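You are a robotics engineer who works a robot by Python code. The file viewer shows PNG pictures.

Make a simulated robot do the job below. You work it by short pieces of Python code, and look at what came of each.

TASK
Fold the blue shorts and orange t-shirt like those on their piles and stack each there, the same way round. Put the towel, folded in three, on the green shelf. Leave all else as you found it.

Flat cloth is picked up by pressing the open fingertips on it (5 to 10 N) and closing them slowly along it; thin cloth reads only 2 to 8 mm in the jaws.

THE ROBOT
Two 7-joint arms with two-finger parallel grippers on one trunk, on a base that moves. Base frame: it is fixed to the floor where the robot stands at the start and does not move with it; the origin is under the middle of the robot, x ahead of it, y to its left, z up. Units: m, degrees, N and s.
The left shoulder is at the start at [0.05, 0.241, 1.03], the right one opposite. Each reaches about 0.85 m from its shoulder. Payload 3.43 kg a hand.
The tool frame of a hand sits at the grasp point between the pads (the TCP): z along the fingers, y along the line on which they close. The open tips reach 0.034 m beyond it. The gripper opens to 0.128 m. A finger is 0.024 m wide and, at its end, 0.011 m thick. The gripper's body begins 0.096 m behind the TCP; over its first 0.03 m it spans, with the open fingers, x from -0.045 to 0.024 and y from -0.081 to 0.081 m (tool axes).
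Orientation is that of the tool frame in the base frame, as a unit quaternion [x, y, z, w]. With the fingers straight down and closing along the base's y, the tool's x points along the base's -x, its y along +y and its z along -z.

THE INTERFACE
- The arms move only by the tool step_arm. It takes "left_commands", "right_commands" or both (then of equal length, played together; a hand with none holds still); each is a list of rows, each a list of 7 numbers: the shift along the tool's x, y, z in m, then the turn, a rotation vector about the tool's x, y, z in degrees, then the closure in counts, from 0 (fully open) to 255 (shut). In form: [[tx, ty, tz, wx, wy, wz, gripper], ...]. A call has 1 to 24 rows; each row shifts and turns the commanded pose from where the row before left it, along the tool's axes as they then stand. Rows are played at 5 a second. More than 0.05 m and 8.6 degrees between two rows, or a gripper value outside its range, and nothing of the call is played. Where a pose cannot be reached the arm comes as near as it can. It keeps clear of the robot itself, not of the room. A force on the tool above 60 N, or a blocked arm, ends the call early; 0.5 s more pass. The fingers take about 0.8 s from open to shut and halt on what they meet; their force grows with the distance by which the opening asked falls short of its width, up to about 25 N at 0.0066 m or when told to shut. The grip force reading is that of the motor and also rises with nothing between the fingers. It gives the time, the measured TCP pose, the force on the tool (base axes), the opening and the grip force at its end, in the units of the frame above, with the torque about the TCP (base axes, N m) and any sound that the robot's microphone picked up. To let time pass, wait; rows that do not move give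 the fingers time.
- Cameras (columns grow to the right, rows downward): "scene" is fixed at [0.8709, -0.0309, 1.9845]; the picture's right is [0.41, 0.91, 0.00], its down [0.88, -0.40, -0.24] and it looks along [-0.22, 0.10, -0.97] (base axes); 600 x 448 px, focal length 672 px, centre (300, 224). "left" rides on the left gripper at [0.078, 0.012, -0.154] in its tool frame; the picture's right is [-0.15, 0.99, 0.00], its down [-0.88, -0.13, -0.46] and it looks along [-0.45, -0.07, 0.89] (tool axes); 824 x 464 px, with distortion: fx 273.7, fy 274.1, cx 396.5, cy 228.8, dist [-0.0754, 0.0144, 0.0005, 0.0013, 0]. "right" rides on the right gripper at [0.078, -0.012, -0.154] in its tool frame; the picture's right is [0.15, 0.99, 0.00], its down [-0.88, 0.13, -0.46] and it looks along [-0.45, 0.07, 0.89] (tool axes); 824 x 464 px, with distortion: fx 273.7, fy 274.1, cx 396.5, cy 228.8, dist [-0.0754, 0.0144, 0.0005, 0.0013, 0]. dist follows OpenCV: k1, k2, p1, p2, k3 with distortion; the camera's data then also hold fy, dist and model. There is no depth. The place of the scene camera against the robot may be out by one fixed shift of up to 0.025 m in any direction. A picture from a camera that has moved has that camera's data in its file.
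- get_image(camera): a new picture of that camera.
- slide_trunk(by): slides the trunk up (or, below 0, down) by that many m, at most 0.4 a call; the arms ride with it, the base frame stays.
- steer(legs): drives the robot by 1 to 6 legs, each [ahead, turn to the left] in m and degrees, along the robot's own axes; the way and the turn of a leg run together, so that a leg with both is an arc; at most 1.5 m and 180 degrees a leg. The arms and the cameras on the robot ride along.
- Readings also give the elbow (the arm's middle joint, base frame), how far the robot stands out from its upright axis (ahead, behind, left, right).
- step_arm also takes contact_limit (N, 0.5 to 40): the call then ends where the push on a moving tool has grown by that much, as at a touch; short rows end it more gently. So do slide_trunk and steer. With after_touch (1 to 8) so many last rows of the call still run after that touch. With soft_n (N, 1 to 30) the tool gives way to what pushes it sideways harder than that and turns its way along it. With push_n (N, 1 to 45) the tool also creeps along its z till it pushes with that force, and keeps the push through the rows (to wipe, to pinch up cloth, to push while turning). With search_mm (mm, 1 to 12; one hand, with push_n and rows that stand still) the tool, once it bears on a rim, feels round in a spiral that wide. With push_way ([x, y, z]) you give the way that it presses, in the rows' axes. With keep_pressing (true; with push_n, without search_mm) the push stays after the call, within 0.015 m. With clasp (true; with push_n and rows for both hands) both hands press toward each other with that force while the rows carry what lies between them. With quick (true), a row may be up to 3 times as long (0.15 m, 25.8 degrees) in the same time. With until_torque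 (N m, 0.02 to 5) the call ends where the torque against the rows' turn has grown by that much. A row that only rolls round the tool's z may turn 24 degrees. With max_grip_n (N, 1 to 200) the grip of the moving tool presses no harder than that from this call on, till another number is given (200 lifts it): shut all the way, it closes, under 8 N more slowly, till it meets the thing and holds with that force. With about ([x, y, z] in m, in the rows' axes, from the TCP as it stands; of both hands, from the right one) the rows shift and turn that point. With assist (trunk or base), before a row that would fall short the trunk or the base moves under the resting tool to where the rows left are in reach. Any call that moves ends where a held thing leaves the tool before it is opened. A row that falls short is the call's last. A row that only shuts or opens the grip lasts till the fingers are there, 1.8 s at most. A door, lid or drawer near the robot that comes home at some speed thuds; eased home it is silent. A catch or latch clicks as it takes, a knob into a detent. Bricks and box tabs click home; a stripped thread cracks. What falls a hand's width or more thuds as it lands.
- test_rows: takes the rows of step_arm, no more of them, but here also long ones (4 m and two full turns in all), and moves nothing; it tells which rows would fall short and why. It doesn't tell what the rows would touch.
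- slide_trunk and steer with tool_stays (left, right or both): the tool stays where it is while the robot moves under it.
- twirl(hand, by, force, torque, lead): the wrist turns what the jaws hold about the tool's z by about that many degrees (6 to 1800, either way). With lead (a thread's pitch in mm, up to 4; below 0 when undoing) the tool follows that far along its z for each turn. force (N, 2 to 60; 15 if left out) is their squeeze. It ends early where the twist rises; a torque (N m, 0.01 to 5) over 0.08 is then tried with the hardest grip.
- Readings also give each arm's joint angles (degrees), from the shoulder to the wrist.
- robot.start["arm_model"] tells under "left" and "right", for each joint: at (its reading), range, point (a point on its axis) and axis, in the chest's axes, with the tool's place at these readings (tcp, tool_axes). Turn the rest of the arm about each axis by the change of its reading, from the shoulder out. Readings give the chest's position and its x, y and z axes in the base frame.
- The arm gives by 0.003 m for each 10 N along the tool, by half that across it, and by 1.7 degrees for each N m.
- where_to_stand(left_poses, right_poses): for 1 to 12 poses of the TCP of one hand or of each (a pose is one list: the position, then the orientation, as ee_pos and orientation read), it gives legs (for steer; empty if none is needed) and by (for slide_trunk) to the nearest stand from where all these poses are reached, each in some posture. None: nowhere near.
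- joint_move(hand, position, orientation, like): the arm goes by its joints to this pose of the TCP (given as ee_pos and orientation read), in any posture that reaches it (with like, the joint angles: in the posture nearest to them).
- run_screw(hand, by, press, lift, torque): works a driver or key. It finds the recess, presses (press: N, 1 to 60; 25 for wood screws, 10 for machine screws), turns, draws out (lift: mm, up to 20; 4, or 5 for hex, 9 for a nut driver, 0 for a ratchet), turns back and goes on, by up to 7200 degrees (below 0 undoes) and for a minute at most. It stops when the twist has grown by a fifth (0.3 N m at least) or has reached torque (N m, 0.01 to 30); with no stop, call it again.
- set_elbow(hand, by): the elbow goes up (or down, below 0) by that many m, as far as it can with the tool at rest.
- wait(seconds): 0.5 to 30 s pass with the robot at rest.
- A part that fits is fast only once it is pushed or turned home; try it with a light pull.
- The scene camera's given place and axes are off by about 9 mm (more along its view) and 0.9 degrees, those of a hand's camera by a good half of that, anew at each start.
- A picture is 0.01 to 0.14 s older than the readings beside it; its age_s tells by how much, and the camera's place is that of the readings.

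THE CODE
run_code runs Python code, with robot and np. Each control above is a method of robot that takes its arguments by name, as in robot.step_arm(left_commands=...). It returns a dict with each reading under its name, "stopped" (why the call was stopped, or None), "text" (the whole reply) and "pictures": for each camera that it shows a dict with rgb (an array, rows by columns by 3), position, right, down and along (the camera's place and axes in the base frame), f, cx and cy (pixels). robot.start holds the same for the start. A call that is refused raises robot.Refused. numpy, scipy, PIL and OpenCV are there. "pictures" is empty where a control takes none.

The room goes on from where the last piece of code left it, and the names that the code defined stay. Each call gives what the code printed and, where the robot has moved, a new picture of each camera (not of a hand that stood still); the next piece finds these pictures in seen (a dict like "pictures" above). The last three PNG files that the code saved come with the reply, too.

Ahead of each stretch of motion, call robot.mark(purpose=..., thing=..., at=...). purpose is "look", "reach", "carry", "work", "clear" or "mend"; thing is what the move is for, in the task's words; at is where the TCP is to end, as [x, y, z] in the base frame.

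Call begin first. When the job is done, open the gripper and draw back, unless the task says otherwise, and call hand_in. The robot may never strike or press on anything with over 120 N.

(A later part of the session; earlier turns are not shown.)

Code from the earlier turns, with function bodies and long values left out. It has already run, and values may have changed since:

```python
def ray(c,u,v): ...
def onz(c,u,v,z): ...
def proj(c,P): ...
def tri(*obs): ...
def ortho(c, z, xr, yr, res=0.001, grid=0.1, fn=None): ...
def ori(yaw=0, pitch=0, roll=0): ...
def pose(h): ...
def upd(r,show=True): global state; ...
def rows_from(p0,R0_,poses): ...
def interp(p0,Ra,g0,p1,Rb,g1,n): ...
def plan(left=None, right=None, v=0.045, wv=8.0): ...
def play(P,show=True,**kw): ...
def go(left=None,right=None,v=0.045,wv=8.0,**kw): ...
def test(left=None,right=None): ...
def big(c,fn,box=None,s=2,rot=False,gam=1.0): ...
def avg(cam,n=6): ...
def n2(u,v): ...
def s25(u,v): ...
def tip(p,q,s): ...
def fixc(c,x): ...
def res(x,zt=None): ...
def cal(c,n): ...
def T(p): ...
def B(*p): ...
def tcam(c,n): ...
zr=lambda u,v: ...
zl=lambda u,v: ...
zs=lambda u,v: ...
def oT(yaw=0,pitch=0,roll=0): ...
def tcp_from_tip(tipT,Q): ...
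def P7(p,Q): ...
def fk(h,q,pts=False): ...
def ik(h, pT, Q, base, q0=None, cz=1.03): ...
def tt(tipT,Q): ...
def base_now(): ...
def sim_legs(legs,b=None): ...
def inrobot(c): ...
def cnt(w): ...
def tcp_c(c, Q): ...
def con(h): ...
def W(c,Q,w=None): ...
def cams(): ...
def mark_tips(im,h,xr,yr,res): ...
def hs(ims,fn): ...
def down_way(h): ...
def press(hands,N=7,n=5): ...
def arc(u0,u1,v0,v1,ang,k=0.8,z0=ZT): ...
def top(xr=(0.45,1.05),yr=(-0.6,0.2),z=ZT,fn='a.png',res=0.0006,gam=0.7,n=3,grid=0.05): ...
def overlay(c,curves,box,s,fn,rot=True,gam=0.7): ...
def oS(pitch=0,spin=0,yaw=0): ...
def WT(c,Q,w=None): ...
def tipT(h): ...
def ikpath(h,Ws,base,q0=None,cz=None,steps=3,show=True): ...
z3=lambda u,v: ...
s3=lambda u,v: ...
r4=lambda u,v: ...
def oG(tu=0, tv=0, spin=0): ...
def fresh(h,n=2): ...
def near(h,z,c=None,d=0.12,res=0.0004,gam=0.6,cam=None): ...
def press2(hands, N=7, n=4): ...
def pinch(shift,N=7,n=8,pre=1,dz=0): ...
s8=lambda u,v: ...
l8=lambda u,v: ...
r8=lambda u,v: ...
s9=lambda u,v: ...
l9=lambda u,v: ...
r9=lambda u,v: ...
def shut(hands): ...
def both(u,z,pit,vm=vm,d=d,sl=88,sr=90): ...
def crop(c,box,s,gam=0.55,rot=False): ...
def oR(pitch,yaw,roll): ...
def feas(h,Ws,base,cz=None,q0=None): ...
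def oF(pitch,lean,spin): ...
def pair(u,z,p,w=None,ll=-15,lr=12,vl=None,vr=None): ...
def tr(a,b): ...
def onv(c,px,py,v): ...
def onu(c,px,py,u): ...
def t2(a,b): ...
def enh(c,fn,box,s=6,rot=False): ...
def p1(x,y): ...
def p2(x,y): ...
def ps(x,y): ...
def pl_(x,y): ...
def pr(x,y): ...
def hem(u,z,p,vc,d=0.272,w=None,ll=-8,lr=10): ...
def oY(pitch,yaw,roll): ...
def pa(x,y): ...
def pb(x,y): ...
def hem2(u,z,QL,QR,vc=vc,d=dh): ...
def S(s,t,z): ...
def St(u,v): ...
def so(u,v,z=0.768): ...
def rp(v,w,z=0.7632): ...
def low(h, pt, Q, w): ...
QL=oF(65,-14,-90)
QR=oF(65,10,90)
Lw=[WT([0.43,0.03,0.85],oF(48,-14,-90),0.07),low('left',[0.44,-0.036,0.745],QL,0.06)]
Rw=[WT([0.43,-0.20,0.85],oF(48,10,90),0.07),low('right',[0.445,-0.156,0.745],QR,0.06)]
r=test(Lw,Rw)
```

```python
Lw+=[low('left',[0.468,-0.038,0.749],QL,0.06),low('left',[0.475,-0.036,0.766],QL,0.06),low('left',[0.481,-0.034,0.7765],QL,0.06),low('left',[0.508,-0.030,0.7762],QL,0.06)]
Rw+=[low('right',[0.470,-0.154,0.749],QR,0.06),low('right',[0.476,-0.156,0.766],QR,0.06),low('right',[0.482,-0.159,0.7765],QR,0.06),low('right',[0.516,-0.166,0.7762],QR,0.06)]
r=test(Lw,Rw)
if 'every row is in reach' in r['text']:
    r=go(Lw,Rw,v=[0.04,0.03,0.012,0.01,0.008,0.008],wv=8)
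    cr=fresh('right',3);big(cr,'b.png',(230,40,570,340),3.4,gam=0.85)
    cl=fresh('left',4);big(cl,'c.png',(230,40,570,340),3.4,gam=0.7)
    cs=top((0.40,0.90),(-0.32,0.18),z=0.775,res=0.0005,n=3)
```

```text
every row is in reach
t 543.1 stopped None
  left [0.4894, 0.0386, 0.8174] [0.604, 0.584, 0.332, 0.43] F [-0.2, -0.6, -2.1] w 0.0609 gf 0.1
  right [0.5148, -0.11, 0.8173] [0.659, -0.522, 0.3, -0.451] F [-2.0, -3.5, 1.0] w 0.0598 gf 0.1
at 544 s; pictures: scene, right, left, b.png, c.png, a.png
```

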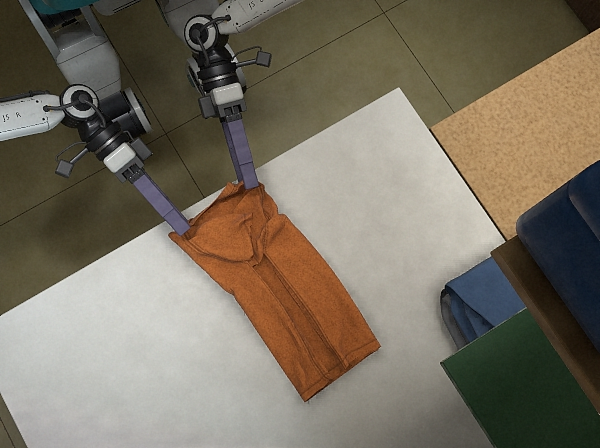

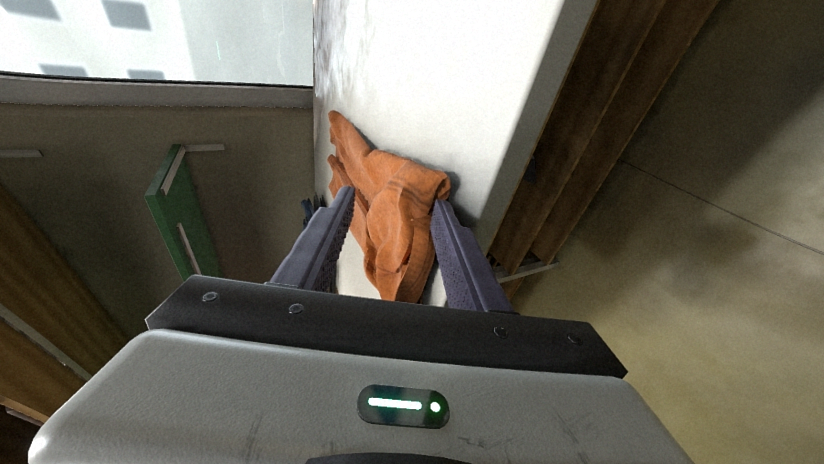

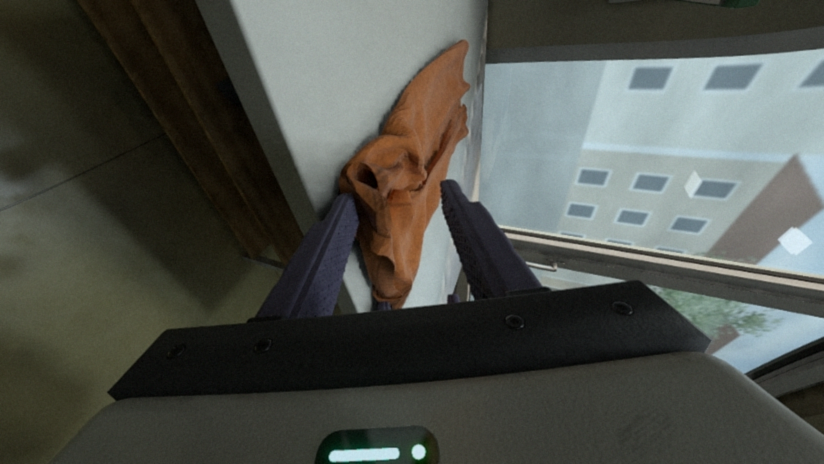

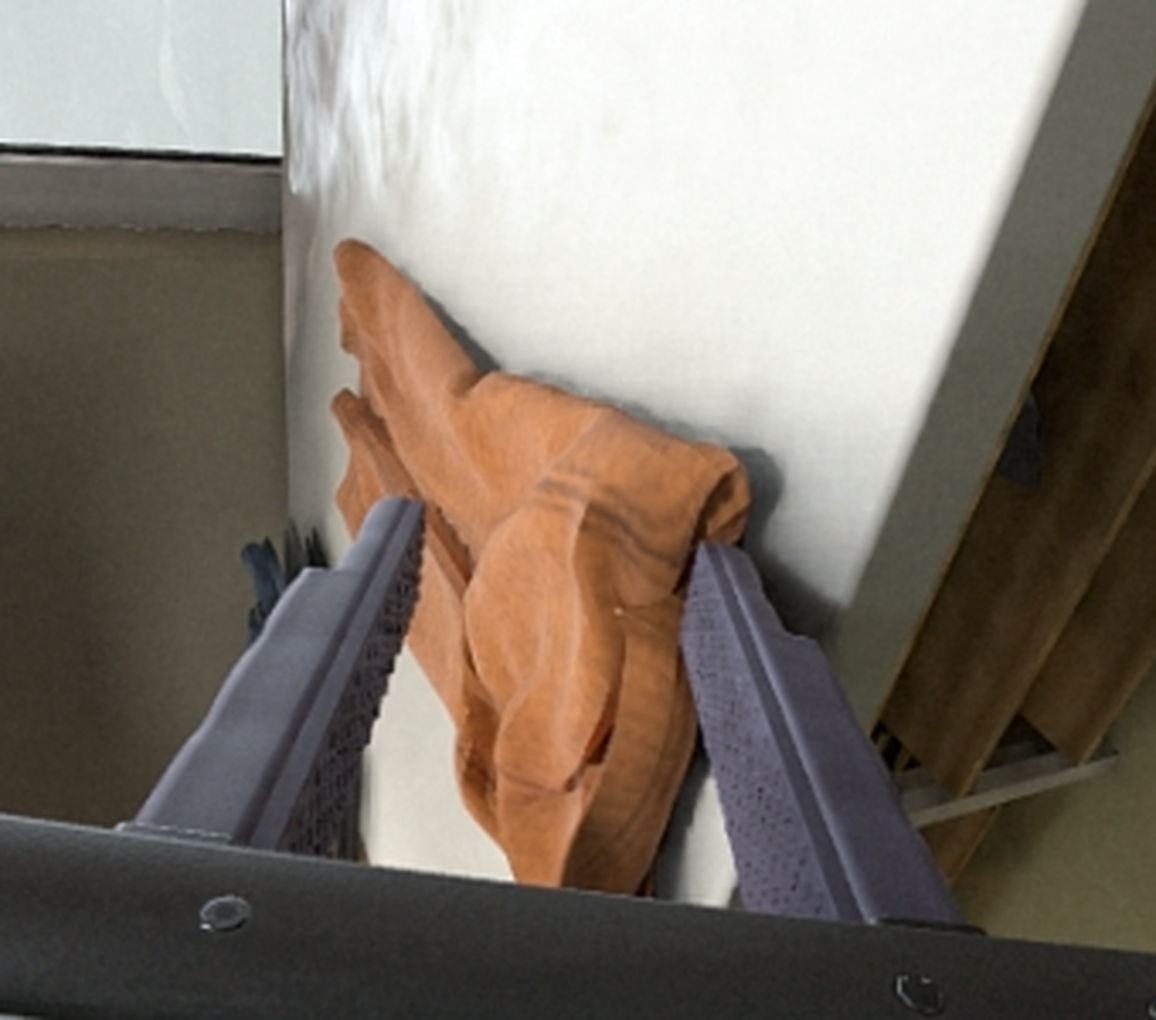

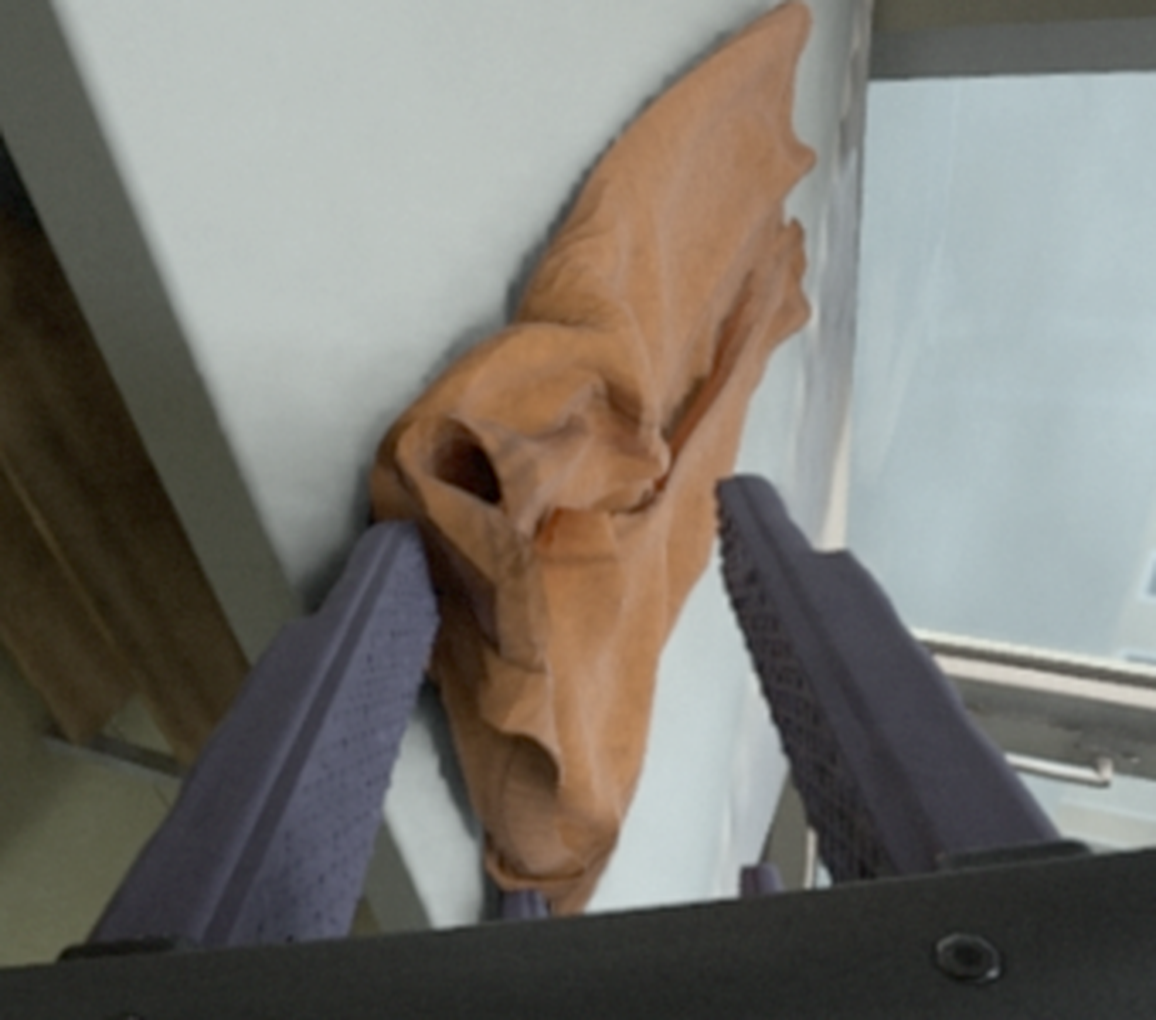

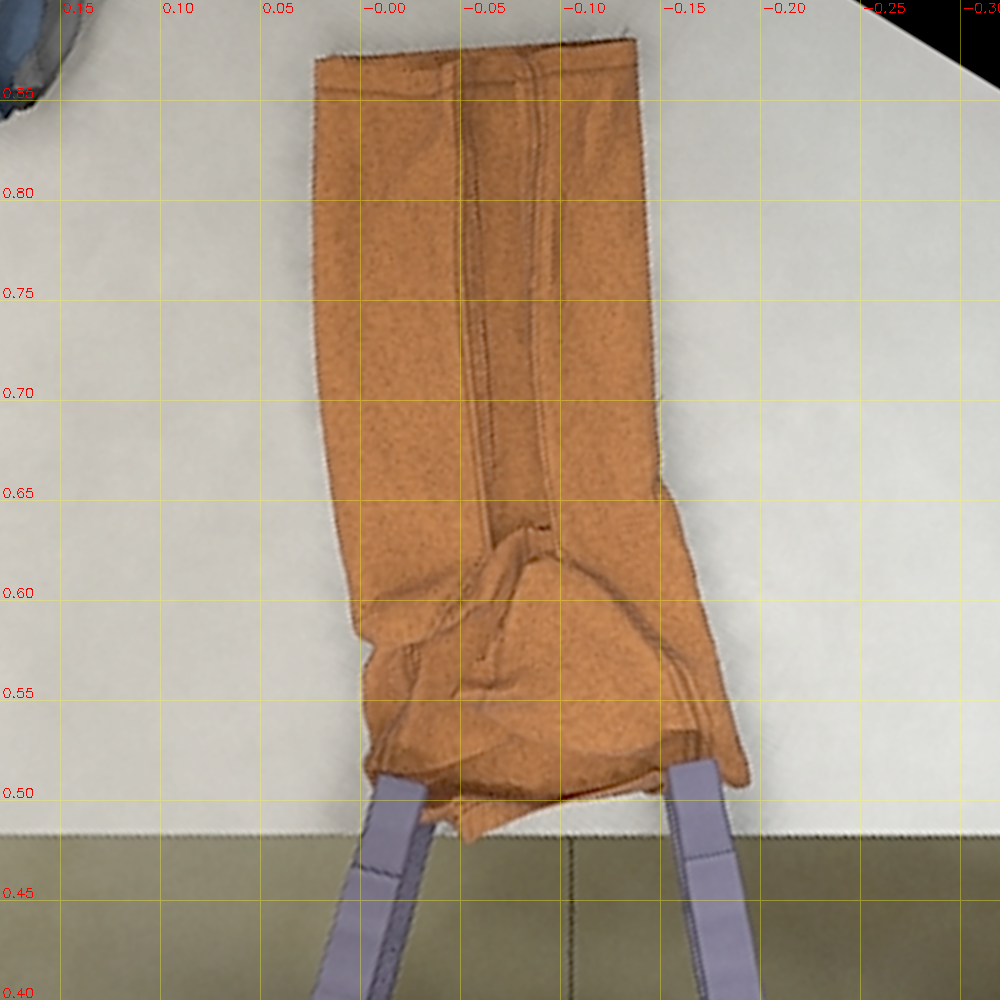

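```python
robot.mark(purpose='mend',thing='orange t-shirt',at=list(map(float,B(0.46,-0.097,0.79))))
Lw=[low('left',[0.479,-0.036,0.7765],QL,0.06),low('left',[0.472,-0.040,0.760],QL,0.06)]
Rw=[low('right',[0.479,-0.158,0.7765],QR,0.06),low('right',[0.473,-0.154,0.760],QR,0.06)]
r=go(Lw,Rw,v=[0.01,0.008],wv=8)
cr=fresh('right',3);big(cr,'b.png',(230,40,570,340),3.4,gam=0.85)
cl=fresh('left',4);big(cl,'c.png',(230,40,570,340),3.4,gam=0.7)
cs=top((0.40,0.90),(-0.32,0.18),z=0.775,res=0.0005,n=3)
```

```text
t 546.9 stopped None
  left [0.4551, 0.0239, 0.8008] [0.604, 0.583, 0.332, 0.43] F [-0.1, -0.7, -0.6] w 0.0609 gf 0.0
  right [0.4724, -0.1032, 0.8015] [0.661, -0.521, 0.302, -0.448] F [-1.6, -4.4, 0.7] w 0.0598 gf 0.0
at 547 s; pictures: scene, right, left, b.png, c.png, a.png
```

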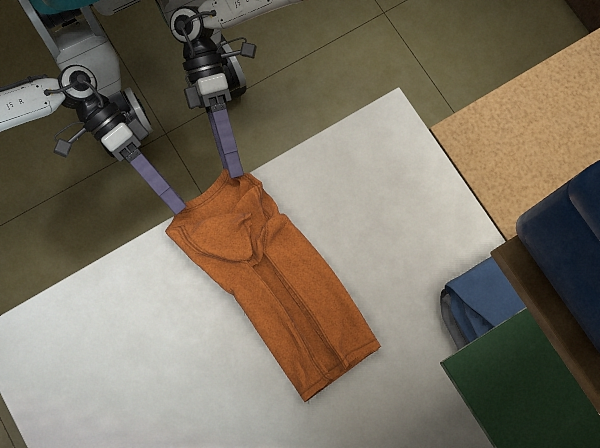

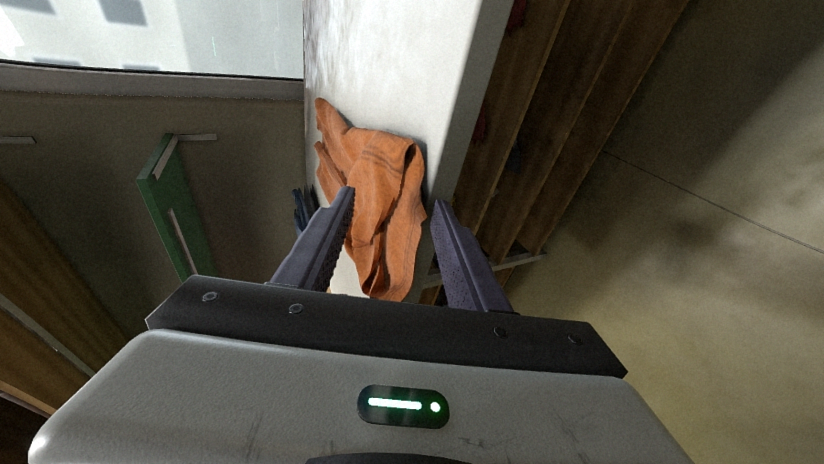

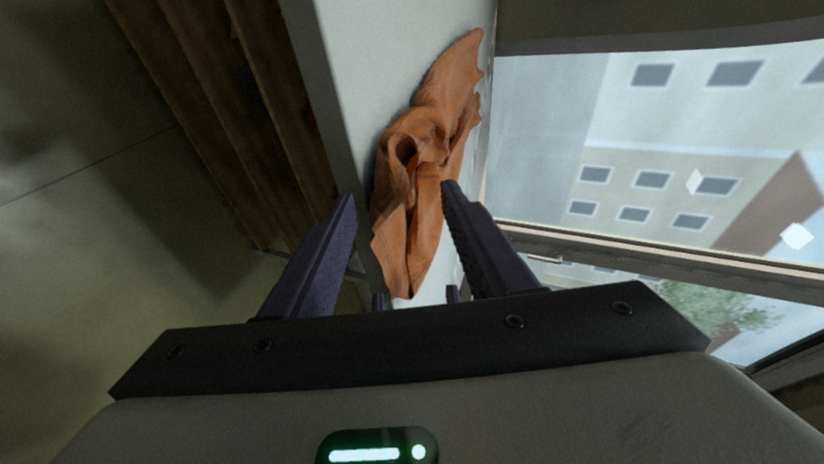

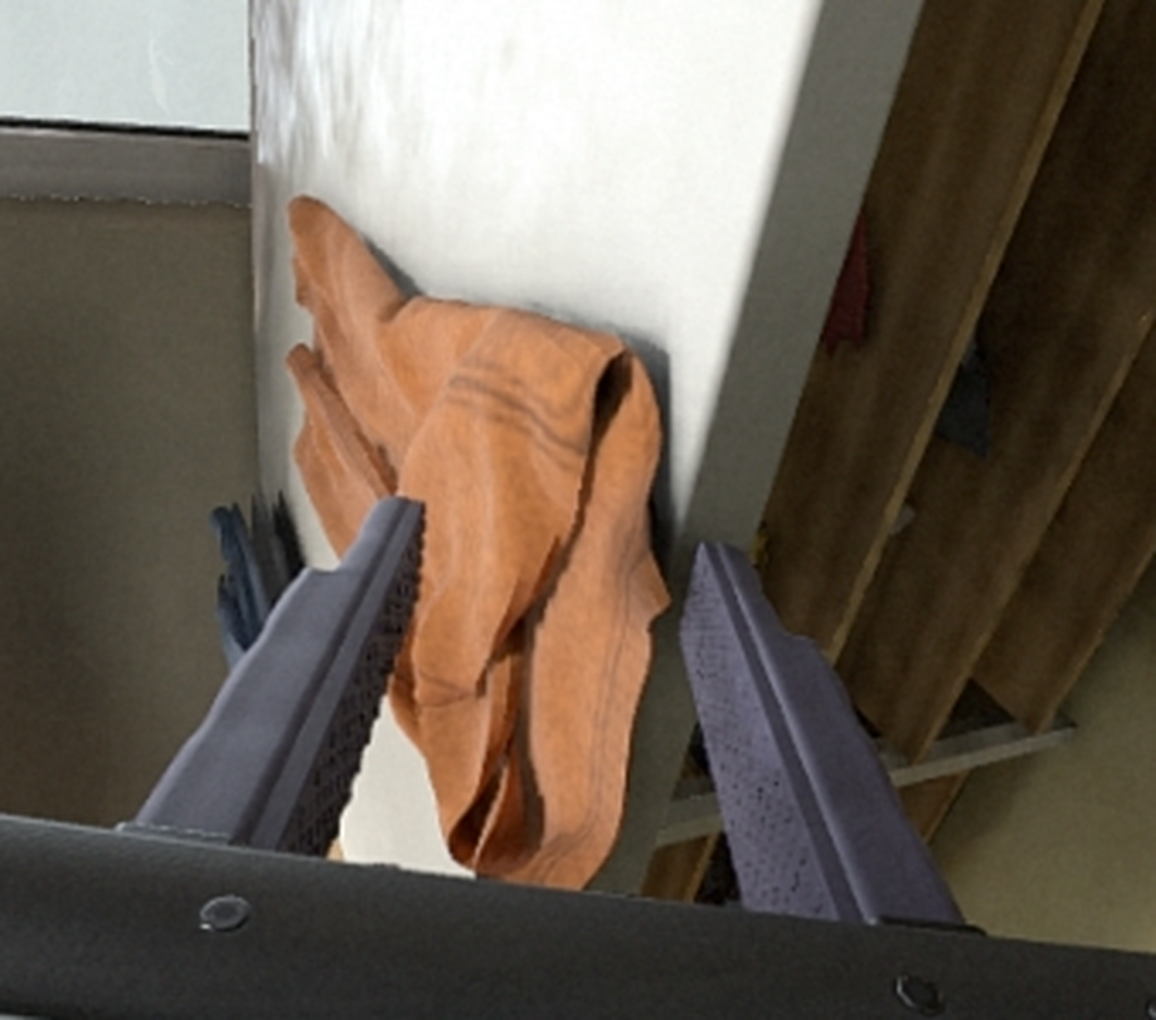

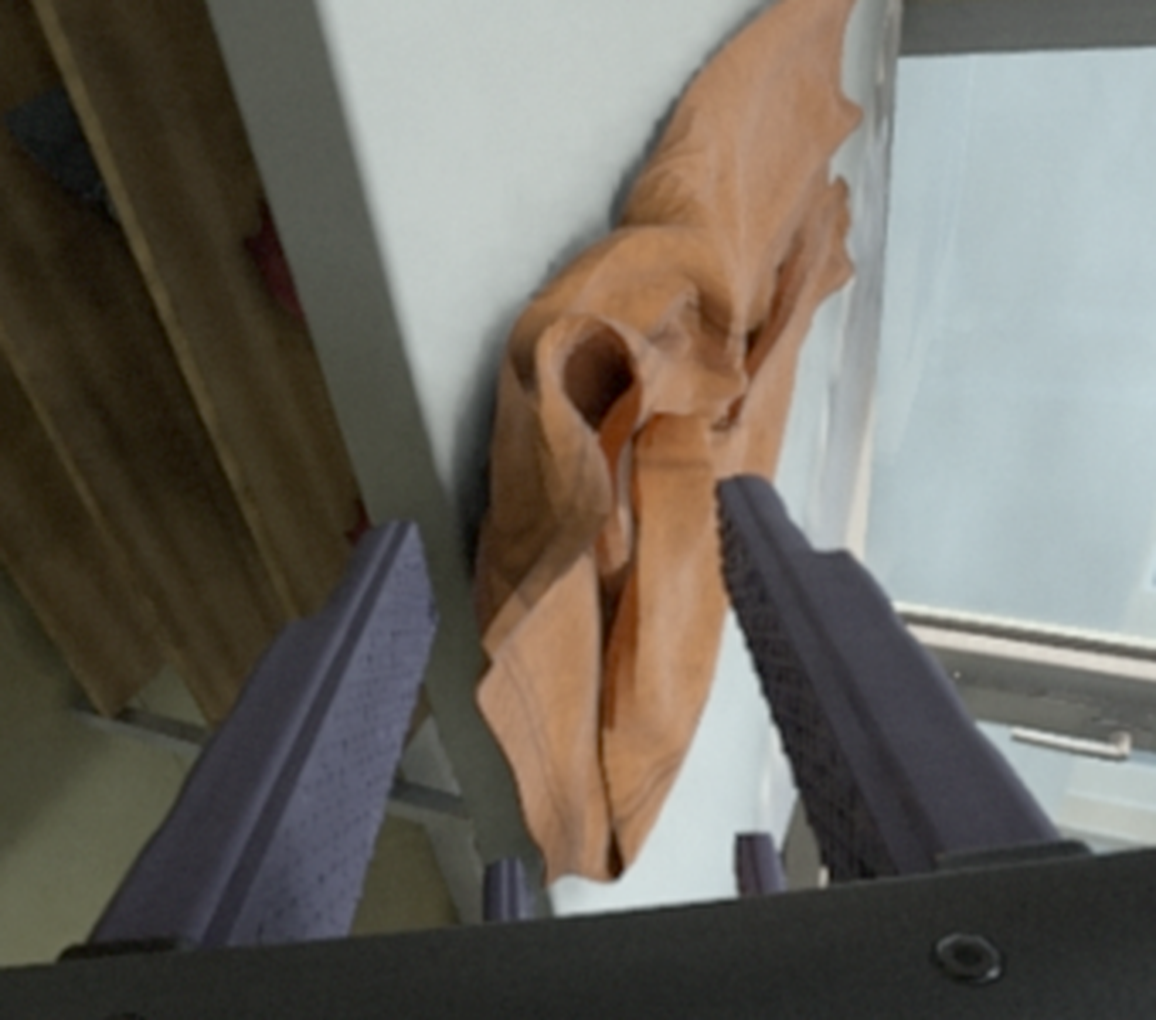

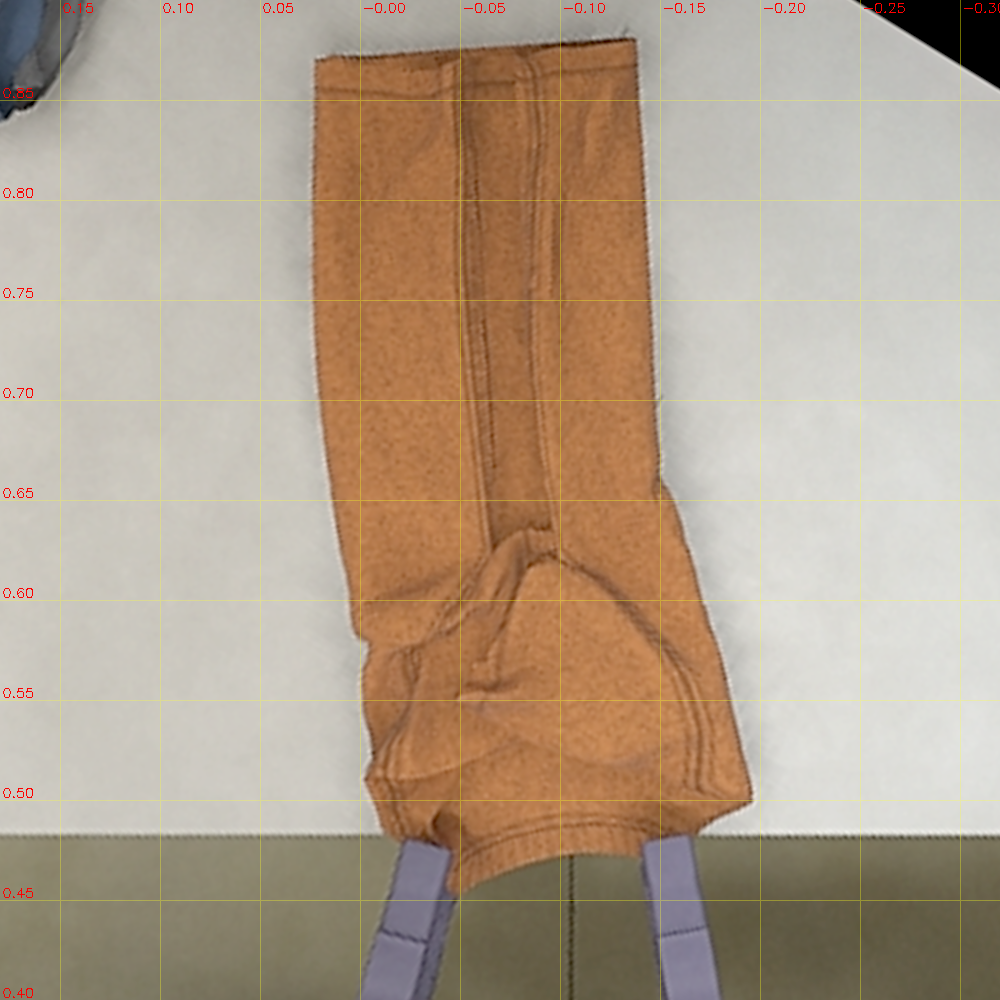

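```python
robot.mark(purpose='work',thing='orange t-shirt',at=list(map(float,B(0.40,-0.097,0.78))))
pl=[0.478,-0.044,0.7645];pr=[0.479,-0.148,0.7645]
Lw=[low('left',[0.476,-0.044,0.761],QL,0.05)]+[low('left',pl,QL,w) for w in (0.04,0.03,0.02,0.01,0.0,0.0)]+[low('left',[0.477,-0.044,0.7655],QL,0),low('left',[0.475,-0.044,0.7665],QL,0),low('left',[0.472,-0.044,0.768],QL,0),low('left',[0.428,-0.044,0.768],QL,0)]
Rw=[low('right',[0.477,-0.149,0.761],QR,0.05)]+[low('right',pr,QR,w) for w in (0.04,0.03,0.02,0.01,0.0,0.0)]+[low('right',[0.478,-0.148,0.7655],QR,0),low('right',[0.476,-0.148,0.7665],QR,0),low('right',[0.473,-0.148,0.768],QR,0),low('right',[0.423,-0.148,0.768],QR,0)]
for L in (Lw,Rw): del L[6]
r=test(Lw,Rw)
if 'every row is in reach' in r['text']:
    r=go(Lw,Rw,v=[0.01]*9+[0.012],wv=8)
    cr=fresh('right',3);big(cr,'b.png',(230,40,570,340),3.4,gam=0.85)
    cl=fresh('left',4);big(cl,'c.png',(230,40,570,340),3.4,gam=0.7)
    cs=top((0.38,0.88),(-0.32,0.18),z=0.775,res=0.0005,n=3)
```

```text
every row is in reach
t 550.1 stopped None
  left [0.3996, 0.0141, 0.782] [0.603, 0.584, 0.332, 0.43] F [-1.0, 0.6, -2.4] w 0.0031 gf 10.1
  right [0.4088, -0.1048, 0.7824] [0.662, -0.52, 0.296, -0.451] F [-1.4, -2.6, -0.9] w 0.002 gf 24.7
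at 550 s; pictures: scene, right, left, b.png, c.png, a.png
```

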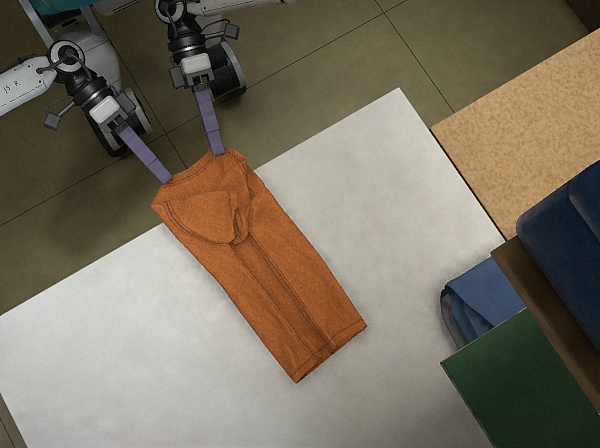

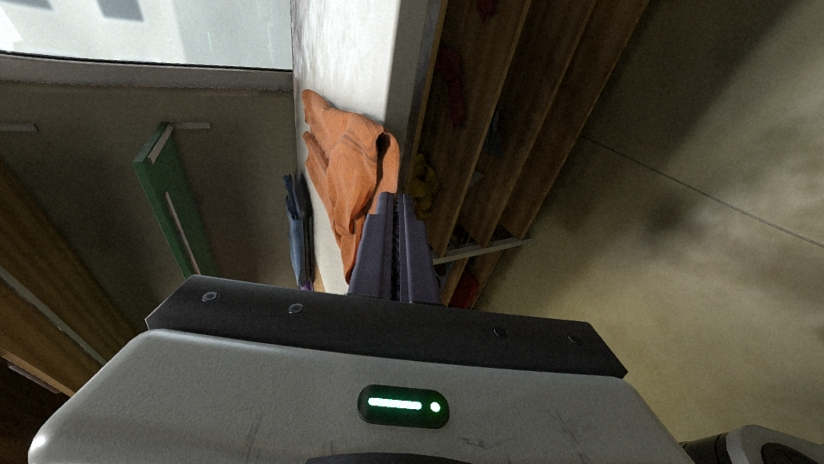

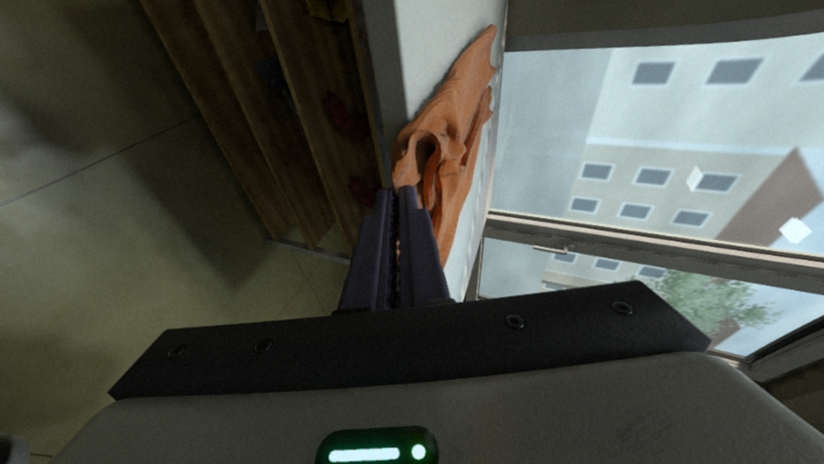

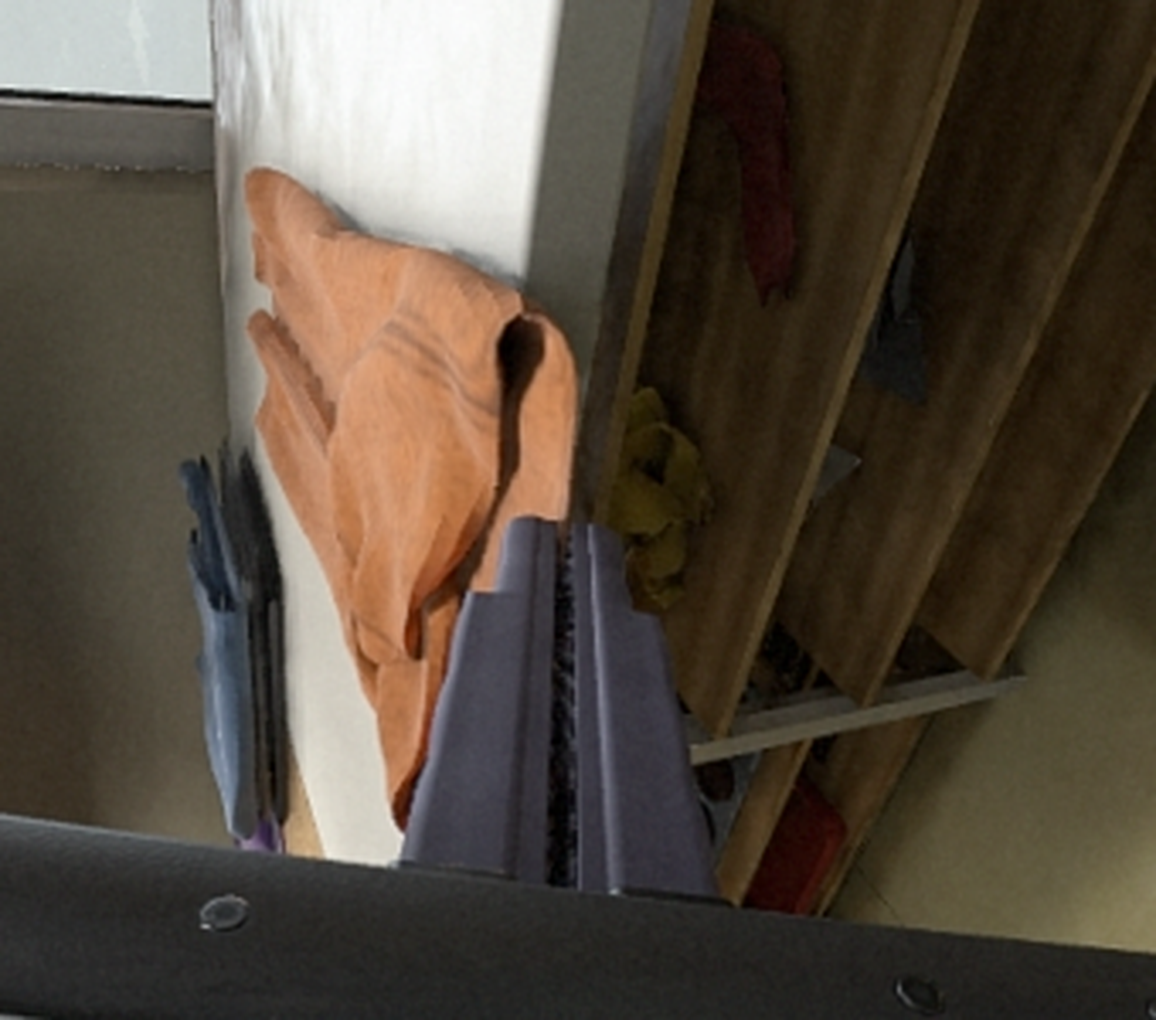

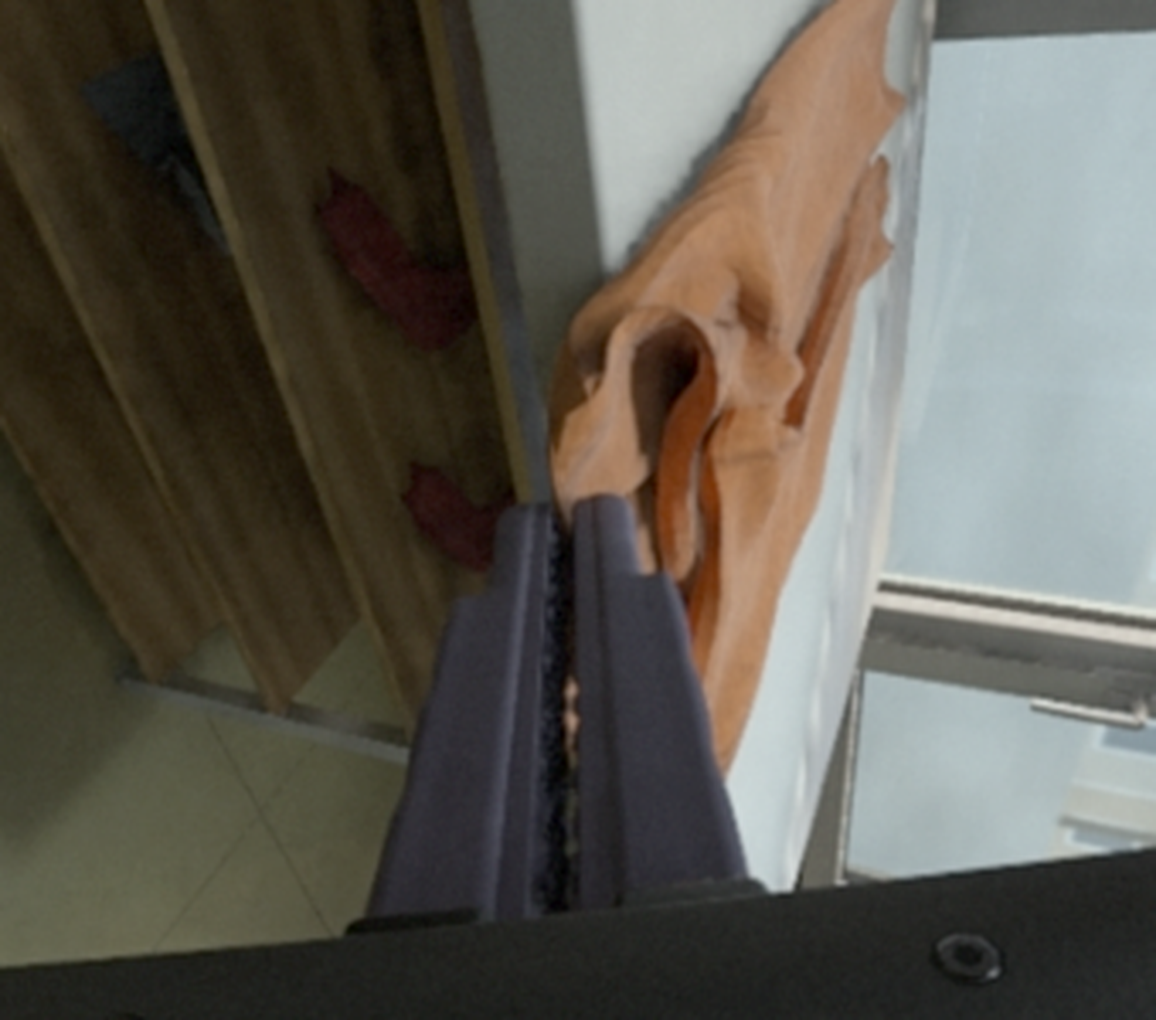

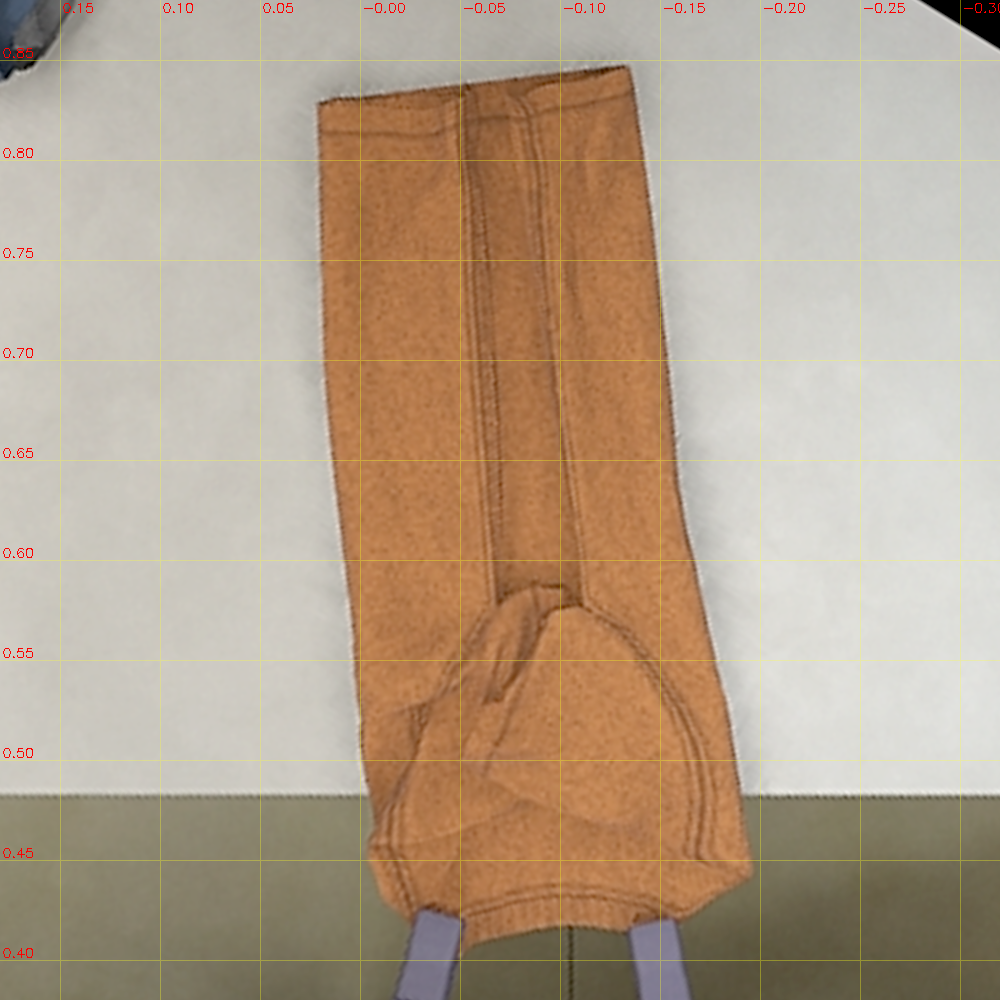

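```python
robot.mark(purpose='reach',thing='orange t-shirt',at=list(map(float,B(0.45,-0.097,0.78))))
Lw=[low('left',[0.426,-0.043,0.762],QL,0.03),low('left',[0.426,-0.030,0.742],QL,0.075),low('left',[0.450,-0.022,0.738],QL,0.08),low('left',[0.477,-0.023,0.744],QL,0.08),low('left',[0.478,-0.024,0.757],QL,0.07)]
Rw=[low('right',[0.421,-0.149,0.762],QR,0.03),low('right',[0.421,-0.165,0.742],QR,0.075),low('right',[0.448,-0.172,0.738],QR,0.08),low('right',[0.478,-0.171,0.744],QR,0.08),low('right',[0.479,-0.170,0.757],QR,0.07)]
r=test(Lw,Rw)
if 'every row is in reach' in r['text']:
    r=go(Lw,Rw,v=[0.005,0.008,0.012,0.012,0.008],wv=8)
    cr=fresh('right',3);big(cr,'b.png',(230,40,570,340),3.4,gam=0.85)
    cl=fresh('left',4);big(cl,'c.png',(230,40,570,340),3.4,gam=0.7)
    cs=top((0.38,0.88),(-0.32,0.18),z=0.775,res=0.0005,n=3)
```

```text
every row is in reach
t 553.2 stopped None
  left [0.4611, 0.0412, 0.8028] [0.603, 0.584, 0.332, 0.43] F [-1.2, -0.9, -2.7] w 0.0697 gf 0.1
  right [0.4816, -0.1176, 0.8025] [0.659, -0.521, 0.3, -0.451] F [-1.5, -3.4, 0.9] w 0.0694 gf 0.0
at 553 s; pictures: scene, right, left, b.png, c.png, a.png
```

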